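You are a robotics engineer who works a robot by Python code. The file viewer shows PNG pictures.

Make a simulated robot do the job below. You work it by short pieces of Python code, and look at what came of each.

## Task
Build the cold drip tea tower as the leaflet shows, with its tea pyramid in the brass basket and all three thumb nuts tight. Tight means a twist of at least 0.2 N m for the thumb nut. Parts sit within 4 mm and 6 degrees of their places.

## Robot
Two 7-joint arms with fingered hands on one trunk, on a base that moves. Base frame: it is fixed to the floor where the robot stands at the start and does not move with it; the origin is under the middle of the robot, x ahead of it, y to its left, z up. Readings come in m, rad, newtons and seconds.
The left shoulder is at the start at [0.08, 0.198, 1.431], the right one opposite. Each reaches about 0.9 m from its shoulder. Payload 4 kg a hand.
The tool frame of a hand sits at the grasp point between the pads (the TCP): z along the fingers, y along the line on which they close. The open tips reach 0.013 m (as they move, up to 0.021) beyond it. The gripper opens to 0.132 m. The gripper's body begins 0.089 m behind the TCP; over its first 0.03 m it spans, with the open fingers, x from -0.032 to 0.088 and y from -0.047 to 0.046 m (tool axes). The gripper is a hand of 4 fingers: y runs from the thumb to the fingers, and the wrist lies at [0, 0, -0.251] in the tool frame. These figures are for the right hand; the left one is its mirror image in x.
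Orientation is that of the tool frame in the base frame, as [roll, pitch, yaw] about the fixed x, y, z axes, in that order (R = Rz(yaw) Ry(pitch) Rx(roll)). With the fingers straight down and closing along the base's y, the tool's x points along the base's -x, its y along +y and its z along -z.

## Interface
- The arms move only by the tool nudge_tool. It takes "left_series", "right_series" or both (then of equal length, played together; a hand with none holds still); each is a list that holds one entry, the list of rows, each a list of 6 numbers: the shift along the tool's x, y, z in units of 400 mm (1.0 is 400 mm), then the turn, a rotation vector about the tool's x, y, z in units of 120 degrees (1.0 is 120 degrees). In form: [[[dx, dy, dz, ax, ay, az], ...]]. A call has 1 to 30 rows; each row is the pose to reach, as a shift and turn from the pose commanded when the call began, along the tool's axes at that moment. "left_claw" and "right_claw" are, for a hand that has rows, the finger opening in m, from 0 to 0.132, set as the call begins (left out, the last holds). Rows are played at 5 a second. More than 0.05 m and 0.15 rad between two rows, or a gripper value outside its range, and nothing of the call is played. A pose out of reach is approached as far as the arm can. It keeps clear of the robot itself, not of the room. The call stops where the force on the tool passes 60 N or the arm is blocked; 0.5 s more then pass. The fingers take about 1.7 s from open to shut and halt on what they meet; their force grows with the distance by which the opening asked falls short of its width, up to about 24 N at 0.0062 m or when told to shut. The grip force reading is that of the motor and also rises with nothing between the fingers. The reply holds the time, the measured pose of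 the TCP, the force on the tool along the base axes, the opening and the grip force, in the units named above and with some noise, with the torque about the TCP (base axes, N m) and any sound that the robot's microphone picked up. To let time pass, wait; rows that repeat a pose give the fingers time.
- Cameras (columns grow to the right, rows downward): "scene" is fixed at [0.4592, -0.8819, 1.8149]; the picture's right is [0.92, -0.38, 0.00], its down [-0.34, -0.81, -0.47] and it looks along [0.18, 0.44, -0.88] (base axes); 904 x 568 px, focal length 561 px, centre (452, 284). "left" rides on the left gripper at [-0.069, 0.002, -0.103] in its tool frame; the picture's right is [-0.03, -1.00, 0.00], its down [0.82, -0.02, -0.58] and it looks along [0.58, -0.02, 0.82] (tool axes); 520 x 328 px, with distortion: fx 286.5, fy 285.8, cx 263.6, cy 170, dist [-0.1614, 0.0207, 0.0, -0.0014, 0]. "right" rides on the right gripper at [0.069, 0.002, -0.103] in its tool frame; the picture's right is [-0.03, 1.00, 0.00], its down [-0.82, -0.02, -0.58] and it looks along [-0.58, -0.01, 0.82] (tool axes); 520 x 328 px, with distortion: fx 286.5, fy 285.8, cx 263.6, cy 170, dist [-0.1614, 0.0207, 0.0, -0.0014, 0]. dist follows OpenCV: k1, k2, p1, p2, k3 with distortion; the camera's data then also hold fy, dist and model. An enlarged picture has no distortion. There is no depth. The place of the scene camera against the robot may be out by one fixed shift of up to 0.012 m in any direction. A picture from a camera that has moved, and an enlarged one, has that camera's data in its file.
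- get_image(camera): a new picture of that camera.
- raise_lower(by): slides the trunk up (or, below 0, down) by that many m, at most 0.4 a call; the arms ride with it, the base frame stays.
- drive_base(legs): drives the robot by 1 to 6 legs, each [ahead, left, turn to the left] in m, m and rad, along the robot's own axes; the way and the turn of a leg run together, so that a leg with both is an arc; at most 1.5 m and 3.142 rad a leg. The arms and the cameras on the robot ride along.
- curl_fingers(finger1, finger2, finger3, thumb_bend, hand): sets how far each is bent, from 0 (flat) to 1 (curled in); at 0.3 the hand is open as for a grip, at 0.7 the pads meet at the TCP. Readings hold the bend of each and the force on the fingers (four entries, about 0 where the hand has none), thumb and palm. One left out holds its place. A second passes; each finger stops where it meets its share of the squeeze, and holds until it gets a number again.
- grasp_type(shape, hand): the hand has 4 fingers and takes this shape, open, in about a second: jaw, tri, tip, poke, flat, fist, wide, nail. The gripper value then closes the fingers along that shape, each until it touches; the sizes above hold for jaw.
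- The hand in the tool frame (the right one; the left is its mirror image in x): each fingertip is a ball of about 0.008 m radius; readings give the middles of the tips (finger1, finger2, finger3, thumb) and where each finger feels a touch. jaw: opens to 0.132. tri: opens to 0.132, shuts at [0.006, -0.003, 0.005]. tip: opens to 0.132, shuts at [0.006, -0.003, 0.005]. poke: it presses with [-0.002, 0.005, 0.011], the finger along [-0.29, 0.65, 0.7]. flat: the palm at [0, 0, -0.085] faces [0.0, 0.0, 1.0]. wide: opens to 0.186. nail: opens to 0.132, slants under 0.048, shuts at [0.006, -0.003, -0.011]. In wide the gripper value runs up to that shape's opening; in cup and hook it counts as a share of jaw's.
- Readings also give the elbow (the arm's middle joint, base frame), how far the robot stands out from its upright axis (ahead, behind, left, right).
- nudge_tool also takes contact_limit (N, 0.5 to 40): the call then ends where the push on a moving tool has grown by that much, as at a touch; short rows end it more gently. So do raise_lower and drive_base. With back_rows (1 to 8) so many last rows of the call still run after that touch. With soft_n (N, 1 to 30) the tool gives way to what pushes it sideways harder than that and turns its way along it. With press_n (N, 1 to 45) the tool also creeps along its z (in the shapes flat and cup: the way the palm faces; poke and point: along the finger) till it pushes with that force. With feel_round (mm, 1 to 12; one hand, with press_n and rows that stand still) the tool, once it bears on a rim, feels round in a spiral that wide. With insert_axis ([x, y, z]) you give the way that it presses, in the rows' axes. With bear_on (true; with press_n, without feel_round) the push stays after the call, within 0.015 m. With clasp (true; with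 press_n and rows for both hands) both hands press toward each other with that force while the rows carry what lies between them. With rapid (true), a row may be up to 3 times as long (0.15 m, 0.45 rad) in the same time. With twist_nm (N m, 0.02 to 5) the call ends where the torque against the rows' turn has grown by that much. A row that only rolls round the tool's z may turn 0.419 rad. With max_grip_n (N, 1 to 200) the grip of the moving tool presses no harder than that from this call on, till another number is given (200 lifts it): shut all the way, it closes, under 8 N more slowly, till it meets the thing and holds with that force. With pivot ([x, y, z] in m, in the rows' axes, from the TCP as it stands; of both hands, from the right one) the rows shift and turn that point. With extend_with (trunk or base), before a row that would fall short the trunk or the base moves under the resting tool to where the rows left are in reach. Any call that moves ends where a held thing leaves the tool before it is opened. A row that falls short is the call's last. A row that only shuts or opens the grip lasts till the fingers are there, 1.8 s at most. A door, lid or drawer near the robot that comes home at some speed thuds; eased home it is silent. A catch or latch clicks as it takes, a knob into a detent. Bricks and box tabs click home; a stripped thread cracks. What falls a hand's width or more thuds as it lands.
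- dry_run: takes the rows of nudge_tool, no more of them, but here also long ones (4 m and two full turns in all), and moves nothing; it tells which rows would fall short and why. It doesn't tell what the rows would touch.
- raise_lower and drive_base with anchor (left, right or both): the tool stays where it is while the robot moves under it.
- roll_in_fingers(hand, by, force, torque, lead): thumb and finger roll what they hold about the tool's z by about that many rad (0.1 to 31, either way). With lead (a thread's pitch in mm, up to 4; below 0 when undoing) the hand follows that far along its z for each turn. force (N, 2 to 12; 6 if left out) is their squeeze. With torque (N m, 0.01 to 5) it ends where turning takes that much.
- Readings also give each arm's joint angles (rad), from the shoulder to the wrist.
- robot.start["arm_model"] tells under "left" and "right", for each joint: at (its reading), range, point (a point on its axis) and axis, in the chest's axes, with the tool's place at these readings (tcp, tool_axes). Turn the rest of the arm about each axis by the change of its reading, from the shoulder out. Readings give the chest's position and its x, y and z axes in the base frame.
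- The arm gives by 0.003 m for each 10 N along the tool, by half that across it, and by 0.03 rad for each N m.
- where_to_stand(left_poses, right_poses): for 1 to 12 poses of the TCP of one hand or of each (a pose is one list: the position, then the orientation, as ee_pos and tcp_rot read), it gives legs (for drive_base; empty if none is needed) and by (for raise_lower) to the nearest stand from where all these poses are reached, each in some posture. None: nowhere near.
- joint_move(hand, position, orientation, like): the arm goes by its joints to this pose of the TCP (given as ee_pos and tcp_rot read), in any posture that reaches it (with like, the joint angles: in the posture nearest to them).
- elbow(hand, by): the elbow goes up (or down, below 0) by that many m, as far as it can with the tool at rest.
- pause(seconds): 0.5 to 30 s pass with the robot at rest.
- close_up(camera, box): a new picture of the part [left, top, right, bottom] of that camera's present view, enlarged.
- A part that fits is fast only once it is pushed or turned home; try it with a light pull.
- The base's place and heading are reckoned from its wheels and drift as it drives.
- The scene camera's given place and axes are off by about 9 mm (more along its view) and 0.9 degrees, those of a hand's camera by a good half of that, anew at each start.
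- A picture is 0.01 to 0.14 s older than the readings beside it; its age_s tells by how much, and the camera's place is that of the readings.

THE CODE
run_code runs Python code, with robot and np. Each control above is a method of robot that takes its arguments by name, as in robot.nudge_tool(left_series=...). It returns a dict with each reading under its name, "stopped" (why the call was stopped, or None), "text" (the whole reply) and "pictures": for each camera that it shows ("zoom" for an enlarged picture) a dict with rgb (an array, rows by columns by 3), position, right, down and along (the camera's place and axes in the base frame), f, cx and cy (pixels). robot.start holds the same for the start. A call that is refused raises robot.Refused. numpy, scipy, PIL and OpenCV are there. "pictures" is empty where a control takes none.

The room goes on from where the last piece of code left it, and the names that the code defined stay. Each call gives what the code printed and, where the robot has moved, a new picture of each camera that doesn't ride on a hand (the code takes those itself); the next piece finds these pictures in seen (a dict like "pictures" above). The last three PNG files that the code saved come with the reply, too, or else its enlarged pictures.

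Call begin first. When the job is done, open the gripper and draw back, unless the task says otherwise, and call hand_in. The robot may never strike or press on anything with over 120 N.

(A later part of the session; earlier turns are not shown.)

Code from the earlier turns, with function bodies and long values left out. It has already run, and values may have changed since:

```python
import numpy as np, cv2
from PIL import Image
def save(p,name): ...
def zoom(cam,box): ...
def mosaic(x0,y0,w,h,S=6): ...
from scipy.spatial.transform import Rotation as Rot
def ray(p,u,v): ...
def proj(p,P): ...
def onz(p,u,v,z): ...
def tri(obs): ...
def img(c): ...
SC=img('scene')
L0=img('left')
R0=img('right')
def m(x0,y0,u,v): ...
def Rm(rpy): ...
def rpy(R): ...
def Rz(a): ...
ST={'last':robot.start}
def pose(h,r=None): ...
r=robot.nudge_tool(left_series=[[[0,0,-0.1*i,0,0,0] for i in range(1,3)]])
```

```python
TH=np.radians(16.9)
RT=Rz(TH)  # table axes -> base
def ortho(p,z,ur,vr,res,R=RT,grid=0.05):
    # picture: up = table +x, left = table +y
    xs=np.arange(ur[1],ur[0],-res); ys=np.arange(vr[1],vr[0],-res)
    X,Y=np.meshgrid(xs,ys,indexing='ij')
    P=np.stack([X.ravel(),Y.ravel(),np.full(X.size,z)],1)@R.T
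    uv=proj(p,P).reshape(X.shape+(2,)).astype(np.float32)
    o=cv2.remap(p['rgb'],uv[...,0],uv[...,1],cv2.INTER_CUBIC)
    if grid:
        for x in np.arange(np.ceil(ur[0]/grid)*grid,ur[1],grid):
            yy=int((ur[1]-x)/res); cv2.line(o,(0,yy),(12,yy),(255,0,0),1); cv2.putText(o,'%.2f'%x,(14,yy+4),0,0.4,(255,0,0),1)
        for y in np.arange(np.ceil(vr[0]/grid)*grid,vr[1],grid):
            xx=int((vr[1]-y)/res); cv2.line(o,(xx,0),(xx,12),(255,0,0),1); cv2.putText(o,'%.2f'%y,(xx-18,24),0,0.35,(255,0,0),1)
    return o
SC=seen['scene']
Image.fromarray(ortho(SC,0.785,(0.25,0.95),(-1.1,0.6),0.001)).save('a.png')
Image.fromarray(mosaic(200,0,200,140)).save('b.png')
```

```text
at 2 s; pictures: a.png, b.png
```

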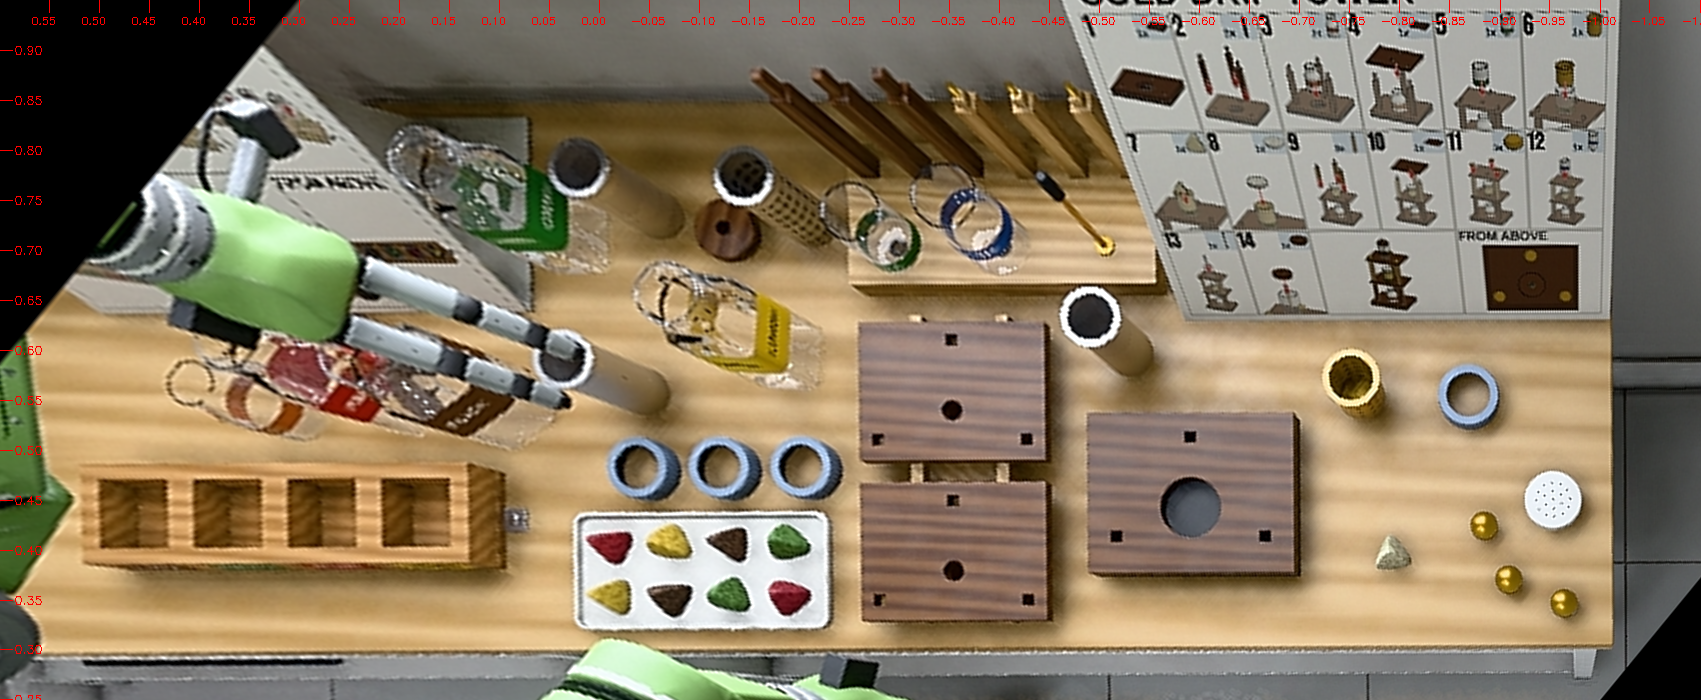

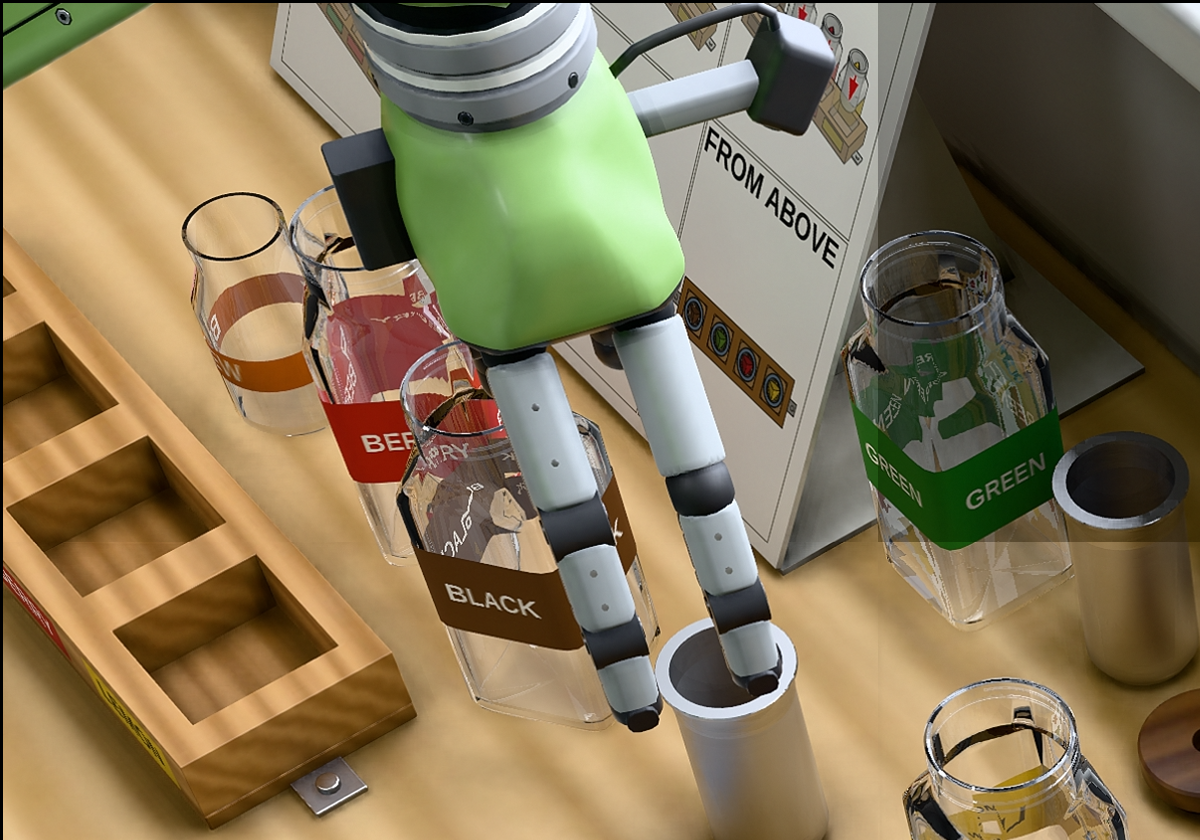

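```python
AM=robot.start['arm_model']
def rotm(a,t):
    a=np.array(a,float);a/=np.linalg.norm(a);K=np.array([[0,-a[2],a[1]],[a[2],0,-a[0]],[-a[1],a[0],0]])
    return np.eye(3)+np.sin(t)*K+(1-np.cos(t))*K@K
def fk(h,q,full=False):
    M=AM[h]; R=np.eye(3); t=np.zeros(3); pts=[];ax=[]
    for i in range(7):
        a=np.array(M['axis'][i]); p=np.array(M['point'][i])
        pts.append(R@p+t); ax.append(R@a)
        Ri=rotm(a,q[i]-M['at'][i]); ti=p-Ri@p
        t=R@ti+t; R=R@Ri
    P=R@np.array(M['tcp'])+t; RR=R@np.array(M['tool_axes']).T
    return (P,RR,np.array(pts),np.array(ax)) if full else (P,RR)
def ik(h,P,R,q0,it=100,margin=0.03):
    # P,R in chest frame
    rg=np.array(AM[h]['range']); lo=rg[:,0]+margin; hi=rg[:,1]-margin
    q=np.clip(np.array(q0,float),lo,hi)
    for k in range(it):
        p,Rr,pts,ax=fk(h,q,True)
        e=np.r_[P-p,0.3*Rot.from_matrix(R@Rr.T).as_rotvec()]
        if np.linalg.norm(e)<2e-4: return q,0
        J=np.vstack([np.cross(ax,p-pts).T,0.3*ax.T])
        free=np.ones(7)
        for _ in range(2):
            Jf=J*free
            dq=Jf.T@np.linalg.solve(Jf@Jf.T+1e-4*np.eye(6),e)
            bad=((q>=hi-1e-6)&(dq>0))|((q<=lo+1e-6)&(dq<0))
            if not bad.any(): break
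            free[bad]=0
        n=np.abs(dq).max()
        if n>0.3: dq*=0.3/n
        q=np.clip(q+dq,lo,hi)
    return q,np.linalg.norm(e)
def Rdown(yaw): return Rz(yaw)@np.diag([-1.,1,-1])   # yaw 0: fingers down, closing along y, tool x = -x
rng=np.random.default_rng(0)
def reach(h,P,R,n=6):
    rg=np.array(AM[h]['range'])
    for k in range(n):
        q0=AM[h]['at'] if k==0 else rng.uniform(rg[:,0],rg[:,1])
        q,e=ik(h,P,R,q0,60)
        if e==0: return q
    return None
print(fk('left',r['left_joint angles'])[0]+r['chest position'],r['left_ee_pos'])
# fingers-down reach vs radius from the shoulder & height under the chest
for z in [0.80,0.9,1.0,1.1,1.15,1.2,1.25,1.3,1.35,1.4]:
    s=''
    for rad in np.arange(0.2,0.85,0.05):
        q=reach('right',np.array([0.077+rad,-0.196,z-1.4305]),Rdown(0),5)
        s+=' %.2f'%rad if q is not None else '  -- '
    print(z,s)
```

```text
[ 0.5211 -0.0236  1.0752] [0.5227, -0.0238, 1.0735]
0.8  0.20 0.25 0.30 0.35 0.40 0.45 0.50  --   --   --   --   --   -- 
0.9  0.20 0.25 0.30 0.35 0.40 0.45 0.50 0.55  --   --   --   --   -- 
1.0  0.20 0.25 0.30 0.35 0.40 0.45 0.50 0.55 0.60  --   --   --   -- 
1.1   --   --   --   --  0.40 0.45 0.50 0.55 0.60  --   --   --   -- 
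1.15   --   --   --   --   --  0.45 0.50 0.55 0.60  --   --   --   -- 
1.2   --   --   --   --   --   --  0.50 0.55 0.60  --   --   --   -- 
1.25   --   --   --   --   --   --   --  0.55 0.60  --   --   --   -- 
1.3   --   --   --   --   --   --   --   --  0.60  --   --   --   -- 
1.35   --   --   --   --   --   --   --   --  0.60  --   --   --   -- 
1.4   --   --   --   --   --   --   --   --  0.60  --   --   --   --
at 2 s; pictures: none, as the robot has not moved
```

```python
def upd(r):
    ST['last']=r; return r
def claw(h,w,n=1,**k):
    return upd(robot.nudge_tool(**{h+'_series':[[[0]*6]*n],h+'_claw':w},**k))
ims=[]
for sh in ['tri','tip','nail']:
    r=upd(robot.grasp_type(shape=sh,hand='right'))
    for w in [0.06,0.02]:
        r=claw('right',w)
        print(sh,w,r['right_grip_width'],r['right_bend'],r['right_fingertips'])
    a=img('right')['rgb']
    z=zoom('scene',[190,250,340,385])['rgb']
    ims.append(np.hstack([cv2.resize(a,(900,568)),z]))
Image.fromarray(np.vstack(ims)).save('a.png')
```

```text
tri 0.06 0.0599 [0.52, 0.52, 0.52, 0.51] [[0.0181, 0.0377, 0.0053], [-0.0177, 0.0373, 0.0047], [-0.0178, -0.0371, 0.0055], [0.0183, -0.0389, 0.0043]]
tri 0.02 0.0169 [0.68, 0.68, 0.68, 0.65] [[0.0187, 0.0127, 0.0041], [-0.0184, 0.0131, 0.0042], [-0.0175, -0.013, 0.0034], [0.018, -0.0153, 0.0038]]
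tip 0.06 0.0586 [0.53, 0.53, 0.53, 0.52] [[0.0179, 0.0374, 0.0051], [-0.018, 0.0374, 0.004], [-0.0176, -0.0372, 0.0052], [0.0182, -0.0381, 0.0043]]
tip 0.02 0.018 [0.64, 0.64, 0.64, 0.65] [[0.0176, 0.0167, 0.0045], [-0.0172, 0.0177, 0.0047], [-0.0183, -0.0171, 0.0058], [0.0178, -0.0175, 0.0043]]
nail 0.06 0.059 [0.56, 0.56, 0.56, 0.42] [[0.0184, 0.0345, -0.0031], [-0.0185, 0.034, -0.0029], [-0.0172, -0.0342, -0.0028], [0.0179, -0.0367, 0.0002]]
nail 0.02 0.0175 [0.71, 0.71, 0.71, 0.54] [[0.0176, 0.0158, -0.0109], [-0.0183, 0.0166, -0.0108], [-0.0174, -0.0154, -0.0112], [0.0184, -0.017, -0.0115]]
at 17 s; pictures: scene, a.png
```

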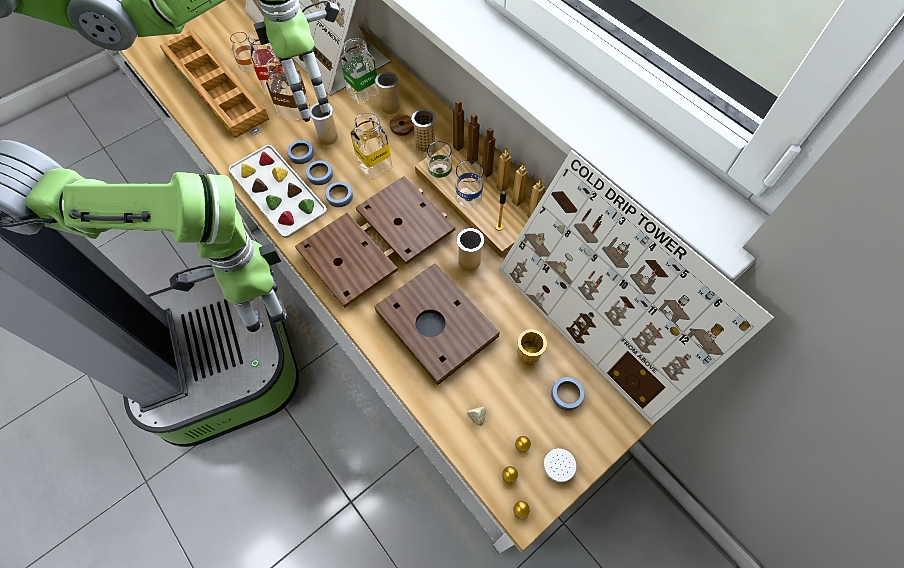

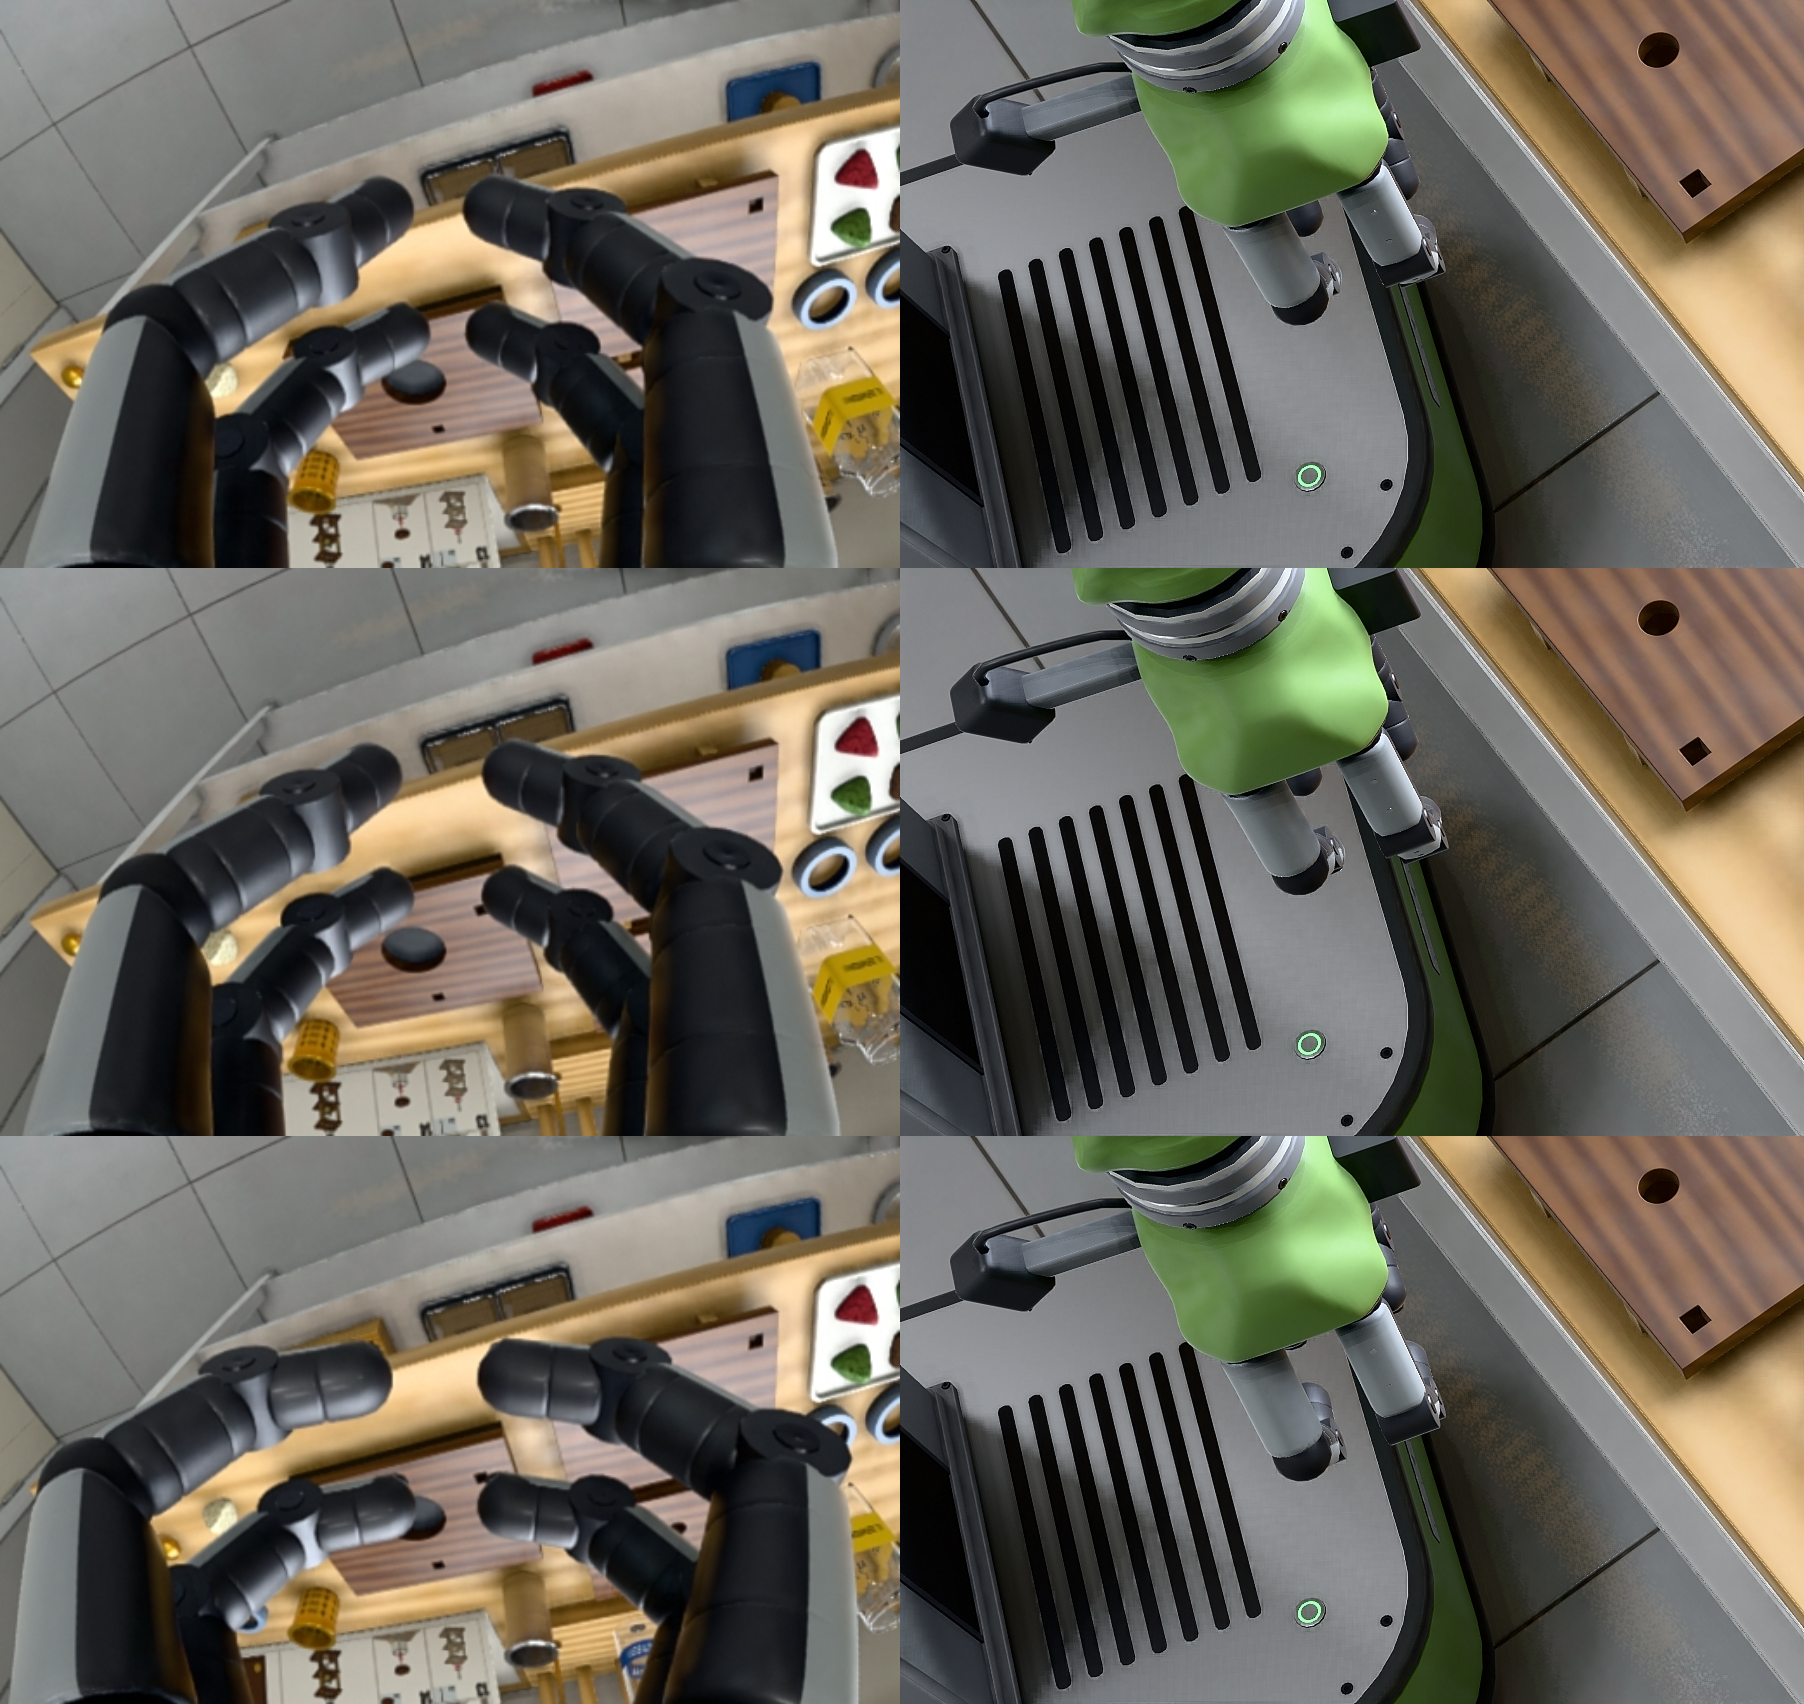

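```python
def rows_for(P0,R0,way,step=0.04,astep=0.12):
    rows=[];Pp,Rp=P0,R0
    for P,R in way:
        P=np.array(P,float); R=Rp if R is None else R
        rv=Rot.from_matrix(Rp.T@R).as_rotvec()
        n=max(1,int(np.ceil(np.linalg.norm(P-Pp)/step)),int(np.ceil(np.linalg.norm(rv)/astep)))
        for i in range(1,n+1):
            Pi=Pp+(P-Pp)*i/n; Ri=Rp@Rot.from_rotvec(rv*i/n).as_matrix()
            rows.append((Pi,Ri))
        Pp,Rp=P,R
    return rows
def rel(P0,R0,rows):
    return [list(map(float,np.r_[R0.T@(P-P0)/0.4,Rot.from_matrix(R0.T@R).as_rotvec()/np.radians(120)])) for P,R in rows]
def err(h,P,R,r=None):
    p,Rr=pose(h,r); return (np.array(P)-p),Rot.from_matrix(R@Rr.T).as_rotvec()
def extra(r):
    keys=set(k for k in r.keys())
    out=[l for l in r['text'].split('\n') if not any(l.startswith(s) for s in ['time_s','left_','right_','trunk travel','robot x','stands out','chest ','left joints allow','right joints allow'])]
    return ' | '.join(out)
def move(h,way,step=0.04,astep=0.12,claw=None,fix=1,quiet=False,tol=0.0012,**kw):
    if isinstance(way,tuple): way=[way]
    P0,R0=pose(h); rows=rows_for(P0,R0,way,step,astep)
    Pc,Rc=P0,R0
    while rows:
        ch=rows[:24]; rows=rows[24:]
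        a={h+'_series':[rel(Pc,Rc,ch)]}
        if claw is not None: a[h+'_claw']=claw
        r=upd(robot.nudge_tool(**a,**kw)); Pc,Rc=ch[-1]
        if r['stopped'] or extra(r): print('  !',r['stopped'],extra(r))
        if r['stopped']: break
        if np.linalg.norm(err(h,Pc,Rc)[0])>0.012: print('  ! short'); break
    if not r['stopped'] and not rows:
        for k in range(fix):
            e,ea=err(h,Pc,Rc)
            if (np.linalg.norm(e)>tol or np.linalg.norm(ea)>0.006) and np.linalg.norm(e)<0.012 and np.linalg.norm(ea)<0.1:
                p,R=pose(h); r=upd(robot.nudge_tool(**{h+'_series':[rel(p,R,[(Pc,Rc)])]}))
    e,ea=err(h,Pc,Rc)
    if not quiet: print(h,'at',pose(h)[0],'err mm',np.round(e*1000,1),'deg',np.round(np.degrees(ea),1),'F',r[h+'_ft_force'],'w',r[h+'_grip_width'])
    return r
def dry(h,way,step=0.1,astep=0.3):
    if isinstance(way,tuple): way=[way]
    P0,R0=pose(h); rows=rows_for(P0,R0,way,step,astep)
    r=robot.dry_run(**{h+'_series':[rel(P0,R0,rows)]}); print('dry:',extra(r)); return r
def Rt(yaw,tilt=0,spin=0): return Rz(yaw)@rotm([0,1,0],-tilt)@np.diag([-1.,1,-1])@Rz(spin)
def show(p,name,s=2):
    Image.fromarray(cv2.resize(p['rgb'],None,fx=s,fy=s,interpolation=cv2.INTER_CUBIC)).save(name)
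upd(robot.grasp_type(shape='jaw',hand='right'))
dry('right',([0.25,-0.52,0.80],Rt(TH,0.2)))
```

```text
dry: every row is in reach | right fingertips at the last pose, as now bent (base frame): [[0.213, -0.454, 0.791], [0.247, -0.444, 0.798], [0.29, -0.585, 0.799], [0.256, -0.595, 0.792]]
at 18 s; pictures: scene
```

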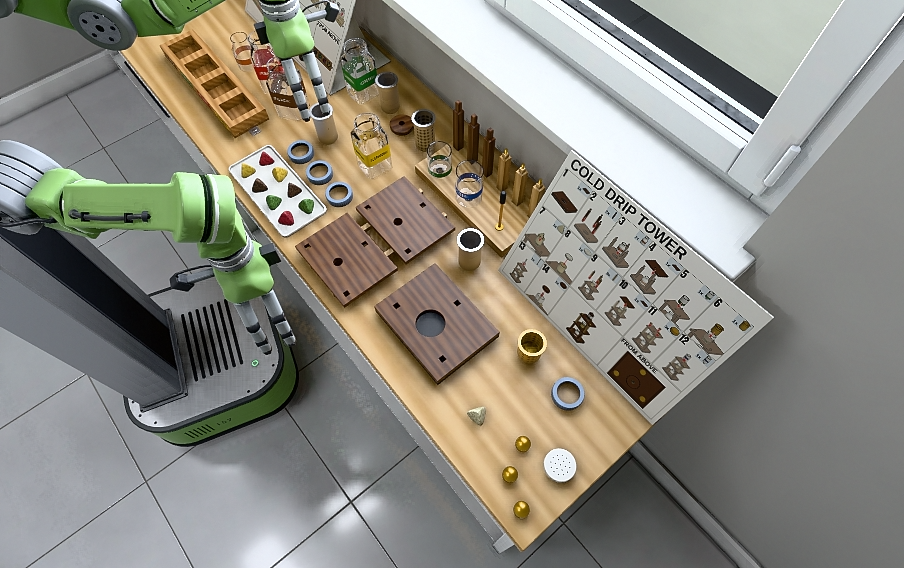

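```python
move('right',[([0.25,-0.52,1.0],Rt(TH,0.0)),([0.25,-0.52,0.80],Rt(TH,0.0))])
A=img('right'); show(A,'a.png')
move('right',([0.25,-0.52,0.80],Rt(TH+0.9,0.0)))
B=img('right'); show(B,'b.png')
```

```text
right at [ 0.2508 -0.5215  0.7995] err mm [-0.8  1.5  0.5] deg [0. 0. 0.] F [-0.5, -0.4, 0.3] w 0.1314
right at [ 0.2507 -0.5203  0.8006] err mm [-0.7  0.3 -0.6] deg [0.3 0.3 0.2] F [-0.3, -0.1, 0.0] w 0.1314
at 23 s; pictures: scene, a.png, b.png
```

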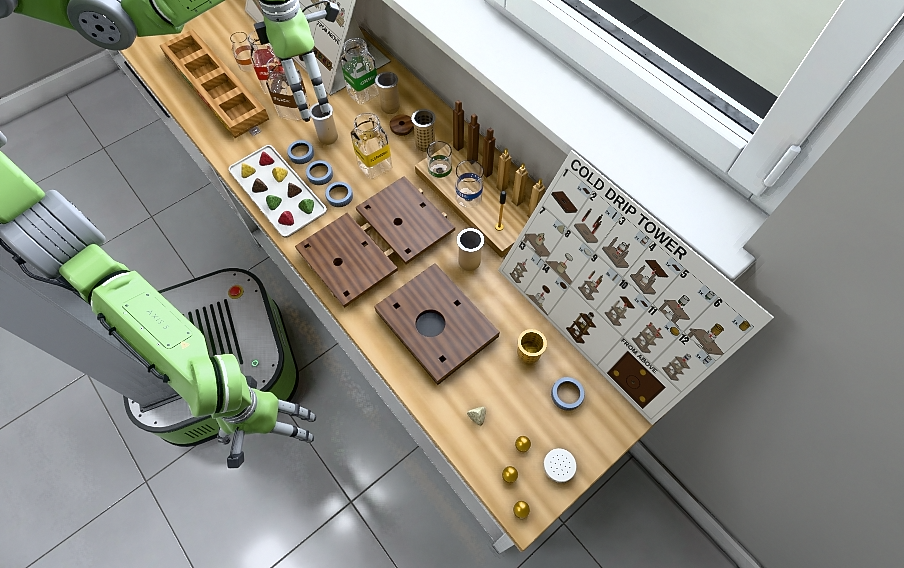

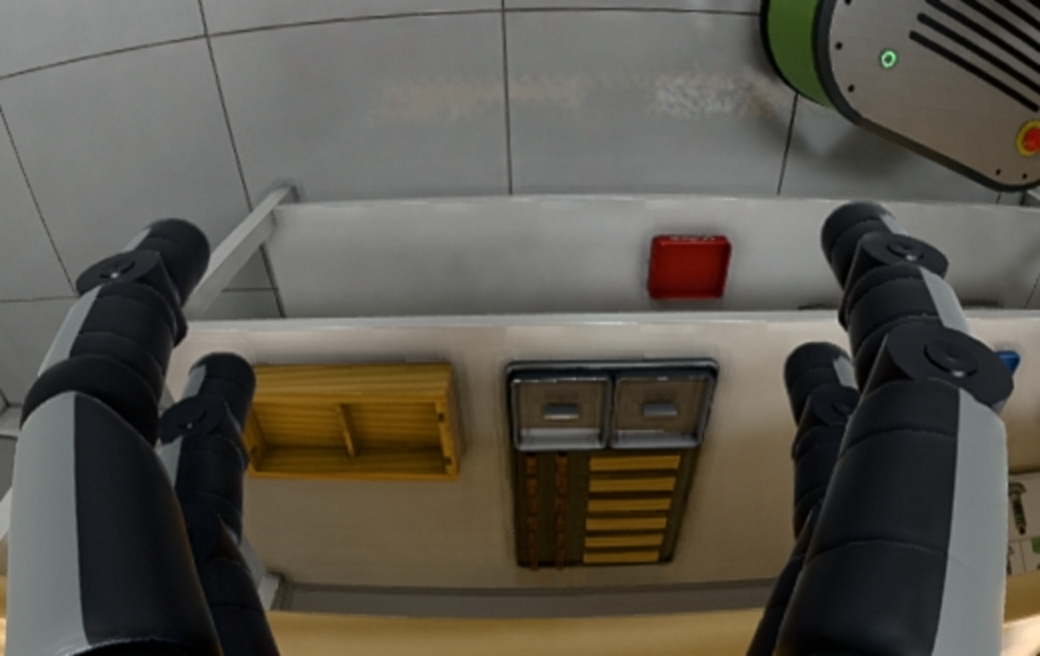

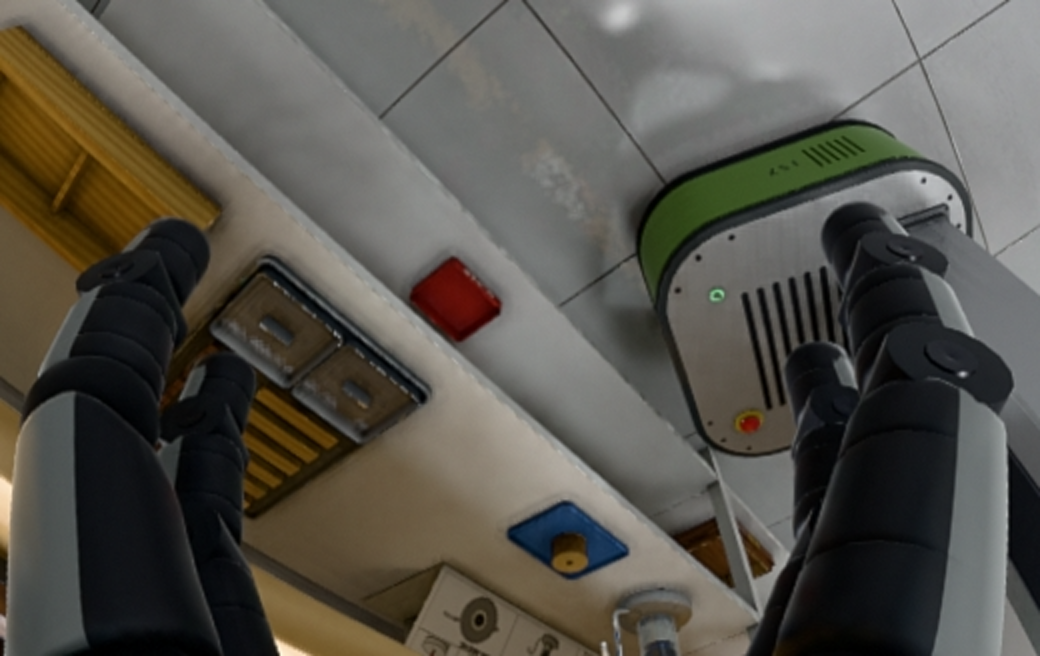

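```python
move('right',[([0.25,-0.52,0.80],Rt(TH,0.0)),([0.25,-0.52,1.03],Rt(TH,0.0)),([0.36,-0.42,1.05],Rt(0,0.0))])
def T(P): return RT.T@np.array(P)
print('shelf edge',T(tri([(A,649/2,297/2),(B,412/2,297/2)])[0]),tri([(A,649/2,297/2),(B,412/2,297/2)])[1])
print('leg foot',T(onz(A,297/2,185/2,0)), T(onz(B,700/2,435/2,0)))
for zz in [0.1,0.15,0.2]: print(zz,T(onz(A,520/2,196/2,zz)),T(onz(B,382/2,120/2,zz)),T(onz(SC,400,421,zz)))
# reach tables for tilted hand, straight ahead of shoulder with lateral offset
for tilt in [20,30,45]:
  print('tilt',tilt)
  for (u,v,z) in [(0.78,0,0.92),(0.78,0,0.99),(0.78,0.15,0.92),(0.78,-0.15,0.92),(0.41,-0.15,0.93),(0.41,-0.3,0.93),(0.41,-0.15,1.09),(0.41,-0.3,1.09),(0.41,0,0.93)]:
    s=''
    for h,sp in [('right',0),('right',np.pi),('left',0),('left',np.pi)]:
      for dz in [0,-0.15]:
        q=reach(h,np.array([u,v+(-0.196 if h=='right' else 0.199),z-1.4305-dz]),Rt(0,np.radians(tilt),sp),4)
        s+=' Y' if q is not None else ' -'
      s+=' |'
    print((u,v,z),s)
```

```text
right at [ 0.3597 -0.421   1.0474] err mm [0.3 1.  2.6] deg [-0.1  0.1 -0.3] F [-0.9, -0.5, -0.8] w 0.1314
shelf edge [ 0.48   -0.392   0.1441] [0.5, 0.5]
leg foot [ 0.331  -0.9643  0.    ] [0.3328 0.3101 0.    ]
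0.1 [ 0.3285 -0.5882  0.1   ] [ 0.3276 -0.6079  0.1   ] [ 0.341  -0.5335  0.1   ]
0.15 [ 0.3094 -0.5869  0.15  ] [ 0.31   -0.6088  0.15  ] [ 0.3364 -0.5464  0.15  ]
0.2 [ 0.2903 -0.5856  0.2   ] [ 0.2924 -0.6097  0.2   ] [ 0.3318 -0.5594  0.2   ]
tilt 20
(0.78, 0, 0.92)  - Y | - Y | - Y | - Y |
(0.78, 0, 0.99)  - Y | - Y | - Y | - Y |
(0.78, 0.15, 0.92)  - Y | - Y | - Y | - Y |
(0.78, -0.15, 0.92)  - Y | - Y | - Y | - Y |
(0.41, -0.15, 0.93)  Y Y | Y Y | Y Y | Y Y |
(0.41, -0.3, 0.93)  Y Y | - Y | Y Y | Y Y |
(0.41, -0.15, 1.09)  Y - | Y - | Y - | Y - |
(0.41, -0.3, 1.09)  Y - | Y - | Y - | Y - |
(0.41, 0, 0.93)  Y Y | Y Y | Y Y | Y Y |
tilt 30
(0.78, 0, 0.92)  - Y | - Y | - Y | Y Y |
(0.78, 0, 0.99)  Y Y | Y Y | Y Y | Y Y |
(0.78, 0.15, 0.92)  - Y | - Y | - Y | - Y |
(0.78, -0.15, 0.92)  - Y | - Y | - Y | - Y |
(0.41, -0.15, 0.93)  Y Y | Y Y | Y Y | Y Y |
(0.41, -0.3, 0.93)  - Y | Y - | Y Y | Y Y |
(0.41, -0.15, 1.09)  Y - | Y - | Y - | Y - |
(0.41, -0.3, 1.09)  Y Y | - - | Y Y | Y Y |
(0.41, 0, 0.93)  Y Y | Y Y | Y Y | Y Y |
tilt 45
(0.78, 0, 0.92)  Y Y | Y Y | Y Y | - Y |
(0.78, 0, 0.99)  - Y | - Y | Y Y | Y Y |
(0.78, 0.15, 0.92)  Y Y | Y Y | Y - | Y - |
(0.78, -0.15, 0.92)  Y Y | Y - | Y Y | Y Y |
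(0.41, -0.15, 0.93)  Y Y | Y Y | Y Y | Y Y |
(0.41, -0.3, 0.93)  Y - | Y - | Y Y | Y Y |
(0.41, -0.15, 1.09)  Y Y | Y Y | Y Y | Y Y |
(0.41, -0.3, 1.09)  - Y | - - | Y Y | Y Y |
(0.41, 0, 0.93)  Y Y | - Y | - Y | Y Y |
at 28 s; pictures: scene
```

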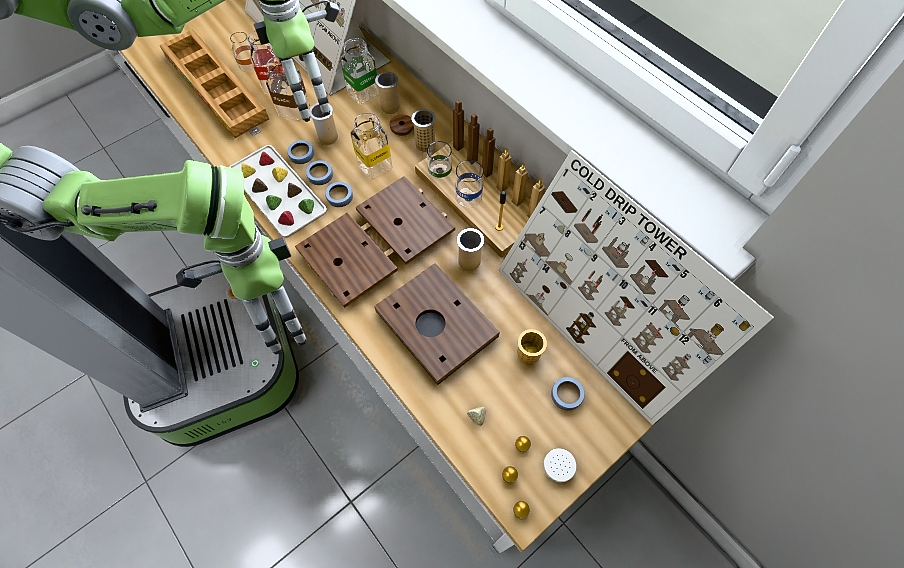

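```python
L=[]
for i in range(6):
    r=upd(robot.pause(seconds=0.5)); L.append(r['right_ee_pos']+r['right_tcp_rot'])
print(np.array(L))
r=upd(robot.drive_base(legs=[[0,0,TH-0.003]])); print(r['stopped'],extra(r),r['robot x, y, heading'])
r=upd(robot.drive_base(legs=[[0,-0.58,0]])); print(r['stopped'],extra(r),r['robot x, y, heading'])
print(r['text'])
```

```text
[[ 0.3596 -0.4214  1.0478  3.14    0.002  -3.136 ]
 [ 0.3597 -0.4214  1.0478  3.14    0.002  -3.136 ]
 [ 0.3597 -0.4214  1.0478  3.14    0.002  -3.136 ]
 [ 0.3597 -0.4214  1.0478  3.14    0.002  -3.136 ]
 [ 0.3597 -0.4214  1.0478  3.14    0.002  -3.136 ]
 [ 0.3597 -0.4214  1.0478  3.14    0.002  -3.136 ]]
None  [0.0002, 0.0014, 0.286]
None  [0.1602, -0.5585, 0.285]
time_s: 36.3
left_ee_pos: [0.6692, -0.4307, 1.0733]
left_tcp_rot: [3.14, -0.002, -2.855]
left_ft_force: [-0.8, 0.4, -0.5]
left_ft_torque: [-0.02, -0.01, 0.01]
left_grip_width: 0.1322
left_finger_force: 0.1
left_shape: jaw
left_bend: [0.3, 0.3, 0.3, 0.3]
left_finger forces: [0.1, 0.0, 0.0, 0.0, 0.1, 0.0]
left_fingertips: [[-0.0184, 0.0742, 0.005], [0.0177, 0.0741, 0.0051], [0.0179, -0.0742, 0.0051], [-0.0179, -0.0736, 0.005]]
left_joint angles: [-0.463, 0.274, 0.749, 1.042, 1.826, 2.882, -2.423]
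left_elbow: [0.3858, -0.3846, 1.2131]
right_ee_pos: [0.624, -0.8579, 1.0503]
right_tcp_rot: [3.141, 0.002, -2.849]
right_ft_force: [-0.3, 0.4, -0.3]
right_ft_torque: [0.0, 0.0, 0.03]
right_grip_width: 0.1314
right_finger_force: 0.1
right_shape: jaw
right_bend: [0.3, 0.3, 0.3, 0.3]
right_finger forces: [0.0, 0.1, 0.1, 0.1, 0.0, 0.1]
right_fingertips: [[0.0173, 0.0741, 0.0056], [-0.0177, 0.0742, 0.0048], [-0.0181, -0.0739, 0.0047], [0.0176, -0.0741, 0.005]]
right_joint angles: [0.675, -0.564, 1.429, 1.133, 2.033, 2.656, -0.22]
right_elbow: [0.3526, -0.7513, 1.2077]
trunk travel left (down, up): [-0.841, -0.001]
robot x, y, heading: [0.1602, -0.5585, 0.285]
stands out: [0.618, 0.275, 0.29, 0.502]
chest position: [0.163, -0.5558, 1.4319]
chest axes: [[0.9592, 0.2826, -0.0019], [-0.2826, 0.9592, -0.0006], [0.0017, 0.0011, 1.0]]
at 36 s; pictures: scene
```

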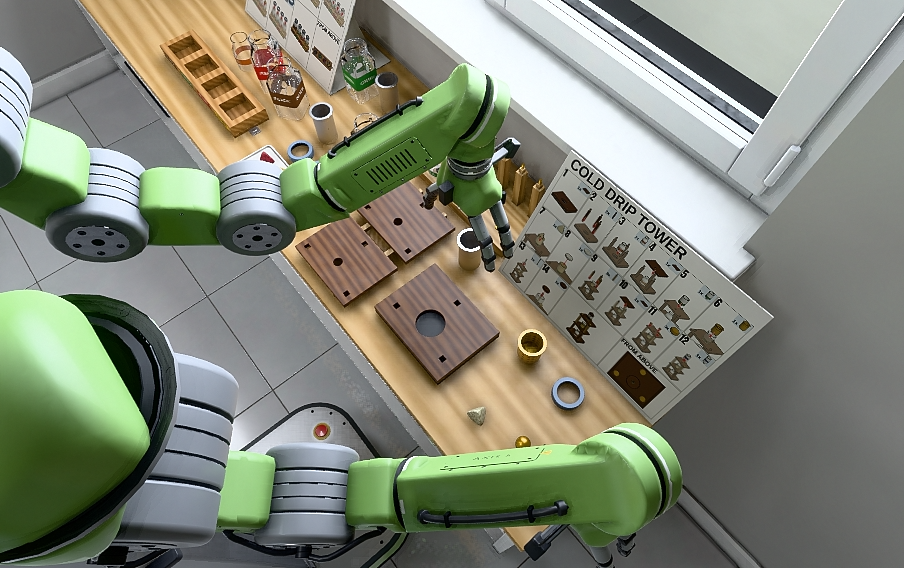

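```python
FR={'R':RT.copy(),'t':np.zeros(3)}   # odom = R@table + t
def toO(P,R=None):
    Po=FR['R']@np.array(P,float)+FR['t']
    return Po if R is None else (Po,FR['R']@R)
def tp(h):
    P,R=pose(h); return FR['R'].T@(P-FR['t']),FR['R'].T@R
def go(h,*way,**kw):
    w=[];Rp=tp(h)[1]
    for x in way:
        P,R=x if isinstance(x,tuple) else (x,Rp)
        w.append(toO(P,R)); Rp=R
    q=kw.pop('quiet',False)
    r=move(h,w,quiet=True,**kw)
    P1,R1=tp(h)
    if not q: print(h,'at',P1,'err mm',np.round((np.array(P)-P1)*1000,1),'deg',np.round(np.degrees(Rot.from_matrix(Rp@R1.T).as_rotvec()),1),'F',np.round(FR['R'].T@r[h+'_ft_force'],1),'w',r[h+'_grip_width'])
    return r
def dgo(h,*way):
    w=[];Rp=tp(h)[1]
    for x in way:
        P,R=x if isinstance(x,tuple) else (x,Rp)
        w.append(toO(P,R)); Rp=R
    return dry(h,w)
d=np.radians
dgo('left',([0.45,-0.52,1.0],Rt(0,d(25))))
go('left',([0.45,-0.52,1.0],Rt(0,d(25))))
r=robot.close_up(camera='left',box=[0,0,520,328]); p=r['pictures']['zoom']; print(r['text'][:1500]); print(r.keys())
print({k:v for k,v in p.items() if k!='rgb'},p['rgb'].shape); save(p,'a.png')
p=zoom('left',[180,100,350,207]); save(p,'b.png'); print({k:v for k,v in p.items() if k!='rgb'},p['rgb'].shape)
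```

```text
dry: every row is in reach | left fingertips at the last pose, as now bent (base frame): [[0.579, -0.292, 1.002], [0.548, -0.302, 0.987], [0.591, -0.444, 0.987], [0.622, -0.434, 1.002]]
left at [ 0.451  -0.5207  0.9965] err mm [-1.   0.7  3.5] deg [-0.  -0.  -0.3] F [0.1 0.8 0.4] w 0.1322
0.75 times; it has an f, cx and cy of its own
dict_keys(['stopped', 'text', '0.75 times; it has an f, cx and cy of its own', 'pictures'])
{'position': array([ 0.6013, -0.3595,  1.1192]), 'right': array([ 0.3158, -0.9488,  0.0101]), 'down': array([-0.9341, -0.309 ,  0.1788]), 'along': array([-0.1665, -0.0659, -0.9839]), 'f': 216.3, 'cx': 262.1, 'cy': 170.8, 'age_s': 0.03} (327, 520, 3)
{'position': array([ 0.6013, -0.3595,  1.1192]), 'right': array([ 0.3158, -0.9488,  0.0101]), 'down': array([-0.9341, -0.309 ,  0.1788]), 'along': array([-0.1665, -0.0659, -0.9839]), 'f': 853.4, 'cx': 255.1, 'cy': 214.6, 'age_s': 0.03} (327, 520, 3)
at 39 s; pictures: scene, a.png, b.png
```

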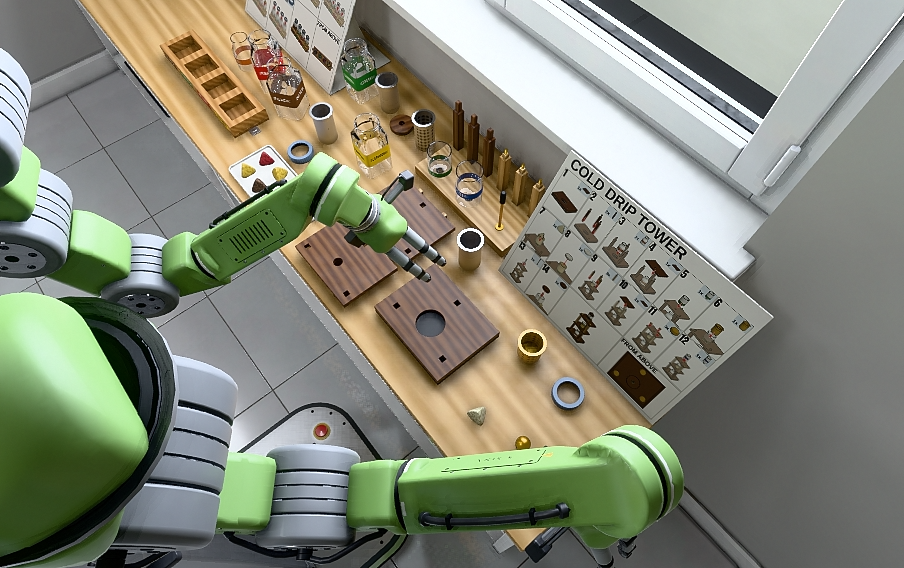

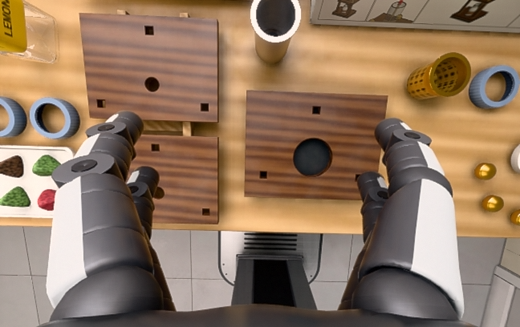

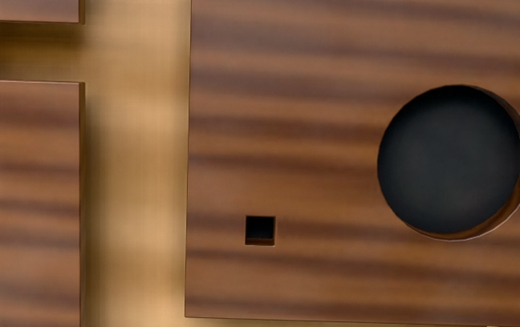

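```python
def nud(h,dP,rv=(0,0,0),n=1,hold=0,**kw):
    # shift in table axes, rotation vector in table axes
    R=tp(h)[1]
    rows=[list(map(float,np.r_[R.T@np.array(dP,float)*i/n/0.4,R.T@np.array(rv,float)*i/n/np.radians(120)])) for i in range(1,n+1)]
    rows+= [rows[-1]]*hold
    r=upd(robot.nudge_tool(**{h+'_series':[rows]},**kw))
    if r['stopped'] or extra(r): print('  !',r['stopped'],extra(r))
    return r
print(tp('left')[0])
for dP in [[0,0,0],[0,0,0.002],[0,0,0.002],[0,0,0.002],[0,0,-0.002],[0,0,-0.002],[0.002,0,0],[0.002,0,0],[-0.002,0,0],[0,0.002,0],[0,0.002,0],[0,-0.002,0],[0,0,0.0005],[0,0,0.0005],[0,0,0.0005]]:
    r=nud('left',dP); print(dP,tp('left')[0],r['time_s'],r['chest position'])
r=upd(robot.pause(seconds=1)); print(tp('left')[0])
```

```text
[ 0.451  -0.5207  0.9965]
[0, 0, 0] [ 0.4513 -0.5208  0.9963] 39.2 [0.1628, -0.5591, 1.4323]
[0, 0, 0.002] [ 0.45   -0.5212  0.9974] 39.7 [0.1627, -0.559, 1.4323]
[0, 0, 0.002] [ 0.4513 -0.5209  1.0004] 40.2 [0.1627, -0.5591, 1.4323]
[0, 0, 0.002] [ 0.4508 -0.5211  1.0027] 40.8 [0.1626, -0.5591, 1.4323]
[0, 0, -0.002] [ 0.4514 -0.5202  1.001 ] 41.2 [0.1627, -0.5591, 1.4323]
[0, 0, -0.002] [ 0.4502 -0.5223  0.9975] 41.7 [0.1627, -0.5591, 1.4323]
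[0.002, 0, 0] [ 0.4527 -0.5209  0.998 ] 42.3 [0.1628, -0.5591, 1.4323]
[0.002, 0, 0] [ 0.4548 -0.5207  0.9983] 43.0 [0.1628, -0.5591, 1.4323]
[-0.002, 0, 0] [ 0.4525 -0.5218  0.9989] 43.5 [0.1627, -0.5591, 1.4323]
[0, 0.002, 0] [ 0.4527 -0.5184  0.9992] 44.1 [0.1627, -0.559, 1.4323]
[0, 0.002, 0] [ 0.452  -0.5188  1.0001] 44.7 [0.1627, -0.559, 1.4323]
[0, -0.002, 0] [ 0.4516 -0.5176  0.9996] 45.4 [0.1627, -0.5591, 1.4323]
[0, 0, 0.0005] [ 0.452  -0.5178  0.9995] 45.8 [0.1627, -0.559, 1.4323]
[0, 0, 0.0005] [ 0.4531 -0.5184  1.0014] 46.2 [0.1627, -0.5591, 1.4323]
[0, 0, 0.0005] [ 0.4534 -0.5184  1.0006] 46.9 [0.1627, -0.5591, 1.4323]
[ 0.4534 -0.5184  1.0006]
at 48 s; pictures: scene
```

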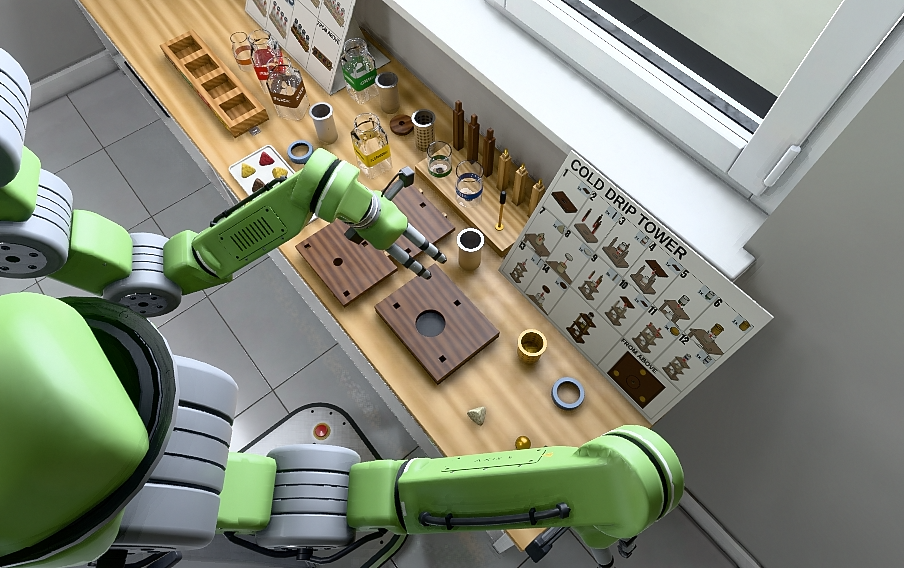

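```python
def g(p): return cv2.cvtColor(p['rgb'],cv2.COLOR_RGB2GRAY).astype(np.float32)
ref=zoom('left',[220,130,307,185]); P0,R0=tp('left')
def shift(a,b):
    W=np.eye(2,3,dtype=np.float32)
    (sx,sy),_=cv2.phaseCorrelate(g(a),g(b)); W[:,2]=sx,sy
    try: cv2.findTransformECC(g(a),g(b),W,cv2.MOTION_TRANSLATION)
    except Exception as e: pass
    return W[:,2]
X=onz(ref,260,163,0.809)
cum=np.zeros(3)
for dP in [[0,0,0],[0,0.001,0],[0,0.001,0],[0,0.001,0],[0,-0.001,0],[0,-0.001,0],[0.001,0,0],[0.001,0,0],[0.001,0,0],[-0.001,0,0],[-0.001,0,0],[0,0.0003,0],[0,0.0003,0],[0,0.0003,0],[0,0,0]]:
    r=nud('left',dP,hold=1); cum+=dP
    b=zoom('left',[220,130,307,185]); s=shift(ref,b)*0.314/b['f']*1000
    pr=(proj(b,X)-[260,163])*0.314/b['f']*1000
    print(cum*1000,'meas',np.round((tp('left')[0]-P0)*1000,1),'rot mrad',np.round(Rot.from_matrix(tp('left')[1]@R0.T).as_rotvec()*1000,1),'img(u,v)',np.round(s[::-1],2),'pred',np.round(pr[::-1],2))
```

```text
[0. 0. 0.] meas [0. 0. 0.] rot mrad [0. 0. 0.] img(u,v) [-0.01 -0.01] pred [-0.03  0.01]
[0. 1. 0.] meas [-0.7 -0.2 -0.6] rot mrad [0. 0. 0.] img(u,v) [-0.36  0.52] pred [-0.15 -0.4 ]
[0. 2. 0.] meas [-1.6  1.3  0.1] rot mrad [-0.9 -1.   1.6] img(u,v) [-0.31  1.8 ] pred [-0.02  0.99]
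[0. 3. 0.] meas [-1.6  1.3  0.1] rot mrad [-0.  1.  0.] img(u,v) [-0.36  1.86] pred [-0.07  0.99]
[0. 2. 0.] meas [-1.3  0.2  0.2] rot mrad [-0.  1.  0.] img(u,v) [-0.69  1.1 ] pred [-1.79 -0.51]
[0. 1. 0.] meas [-0.3  0.9 -0.8] rot mrad [-0.  1.  0.] img(u,v) [-1.08  0.23] pred [-1.27  0.2 ]
[1. 1. 0.] meas [ 0.1 -0.8 -0.1] rot mrad [-0.  1. -1.] img(u,v) [0.3  0.13] pred [ 0.01 -2.05]
[2. 1. 0.] meas [ 1.2 -0.1  0.7] rot mrad [ 0. -0. -1.] img(u,v) [1.14 0.53] pred [ 1.18 -0.79]
[3. 1. 0.] meas [3.3 0.2 0.5] rot mrad [ 1.1  1.  -0.5] img(u,v) [2.47 0.66] pred [ 2.49 -1.2 ]
[2. 1. 0.] meas [ 2.2  0.7 -0.3] rot mrad [ 1.1 -1.   1.5] img(u,v) [1.71 0.35] pred [ 1.42 -1.31]
[1. 1. 0.] meas [ 0.6 -0.8  0.1] rot mrad [ 1.1 -1.   1.5] img(u,v) [0.68 0.14] pred [ 0.57 -1.56]
[1.  1.3 0. ] meas [ 0.5 -0.8  0. ] rot mrad [ 1.1 -1.   1.5] img(u,v) [0.57 0.19] pred [ 0.36 -1.54]
[1.  1.6 0. ] meas [ 0.1  0.5 -1.4] rot mrad [ 2.  -1.   2.9] img(u,v) [0.8  1.41] pred [ 0.59 -0.68]
[1.  1.9 0. ] meas [ 0.   0.4 -1.3] rot mrad [ 0. -1. -0.] img(u,v) [0.45 0.74] pred [0.33 0.57]
[1.  1.9 0. ] meas [ 0.   0.4 -1.3] rot mrad [ 0. -1. -0.] img(u,v) [0.4  0.73] pred [0.28 0.57]
at 56 s; pictures: scene, 131_zoom.png, 133_zoom.png, 135_zoom.png
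```

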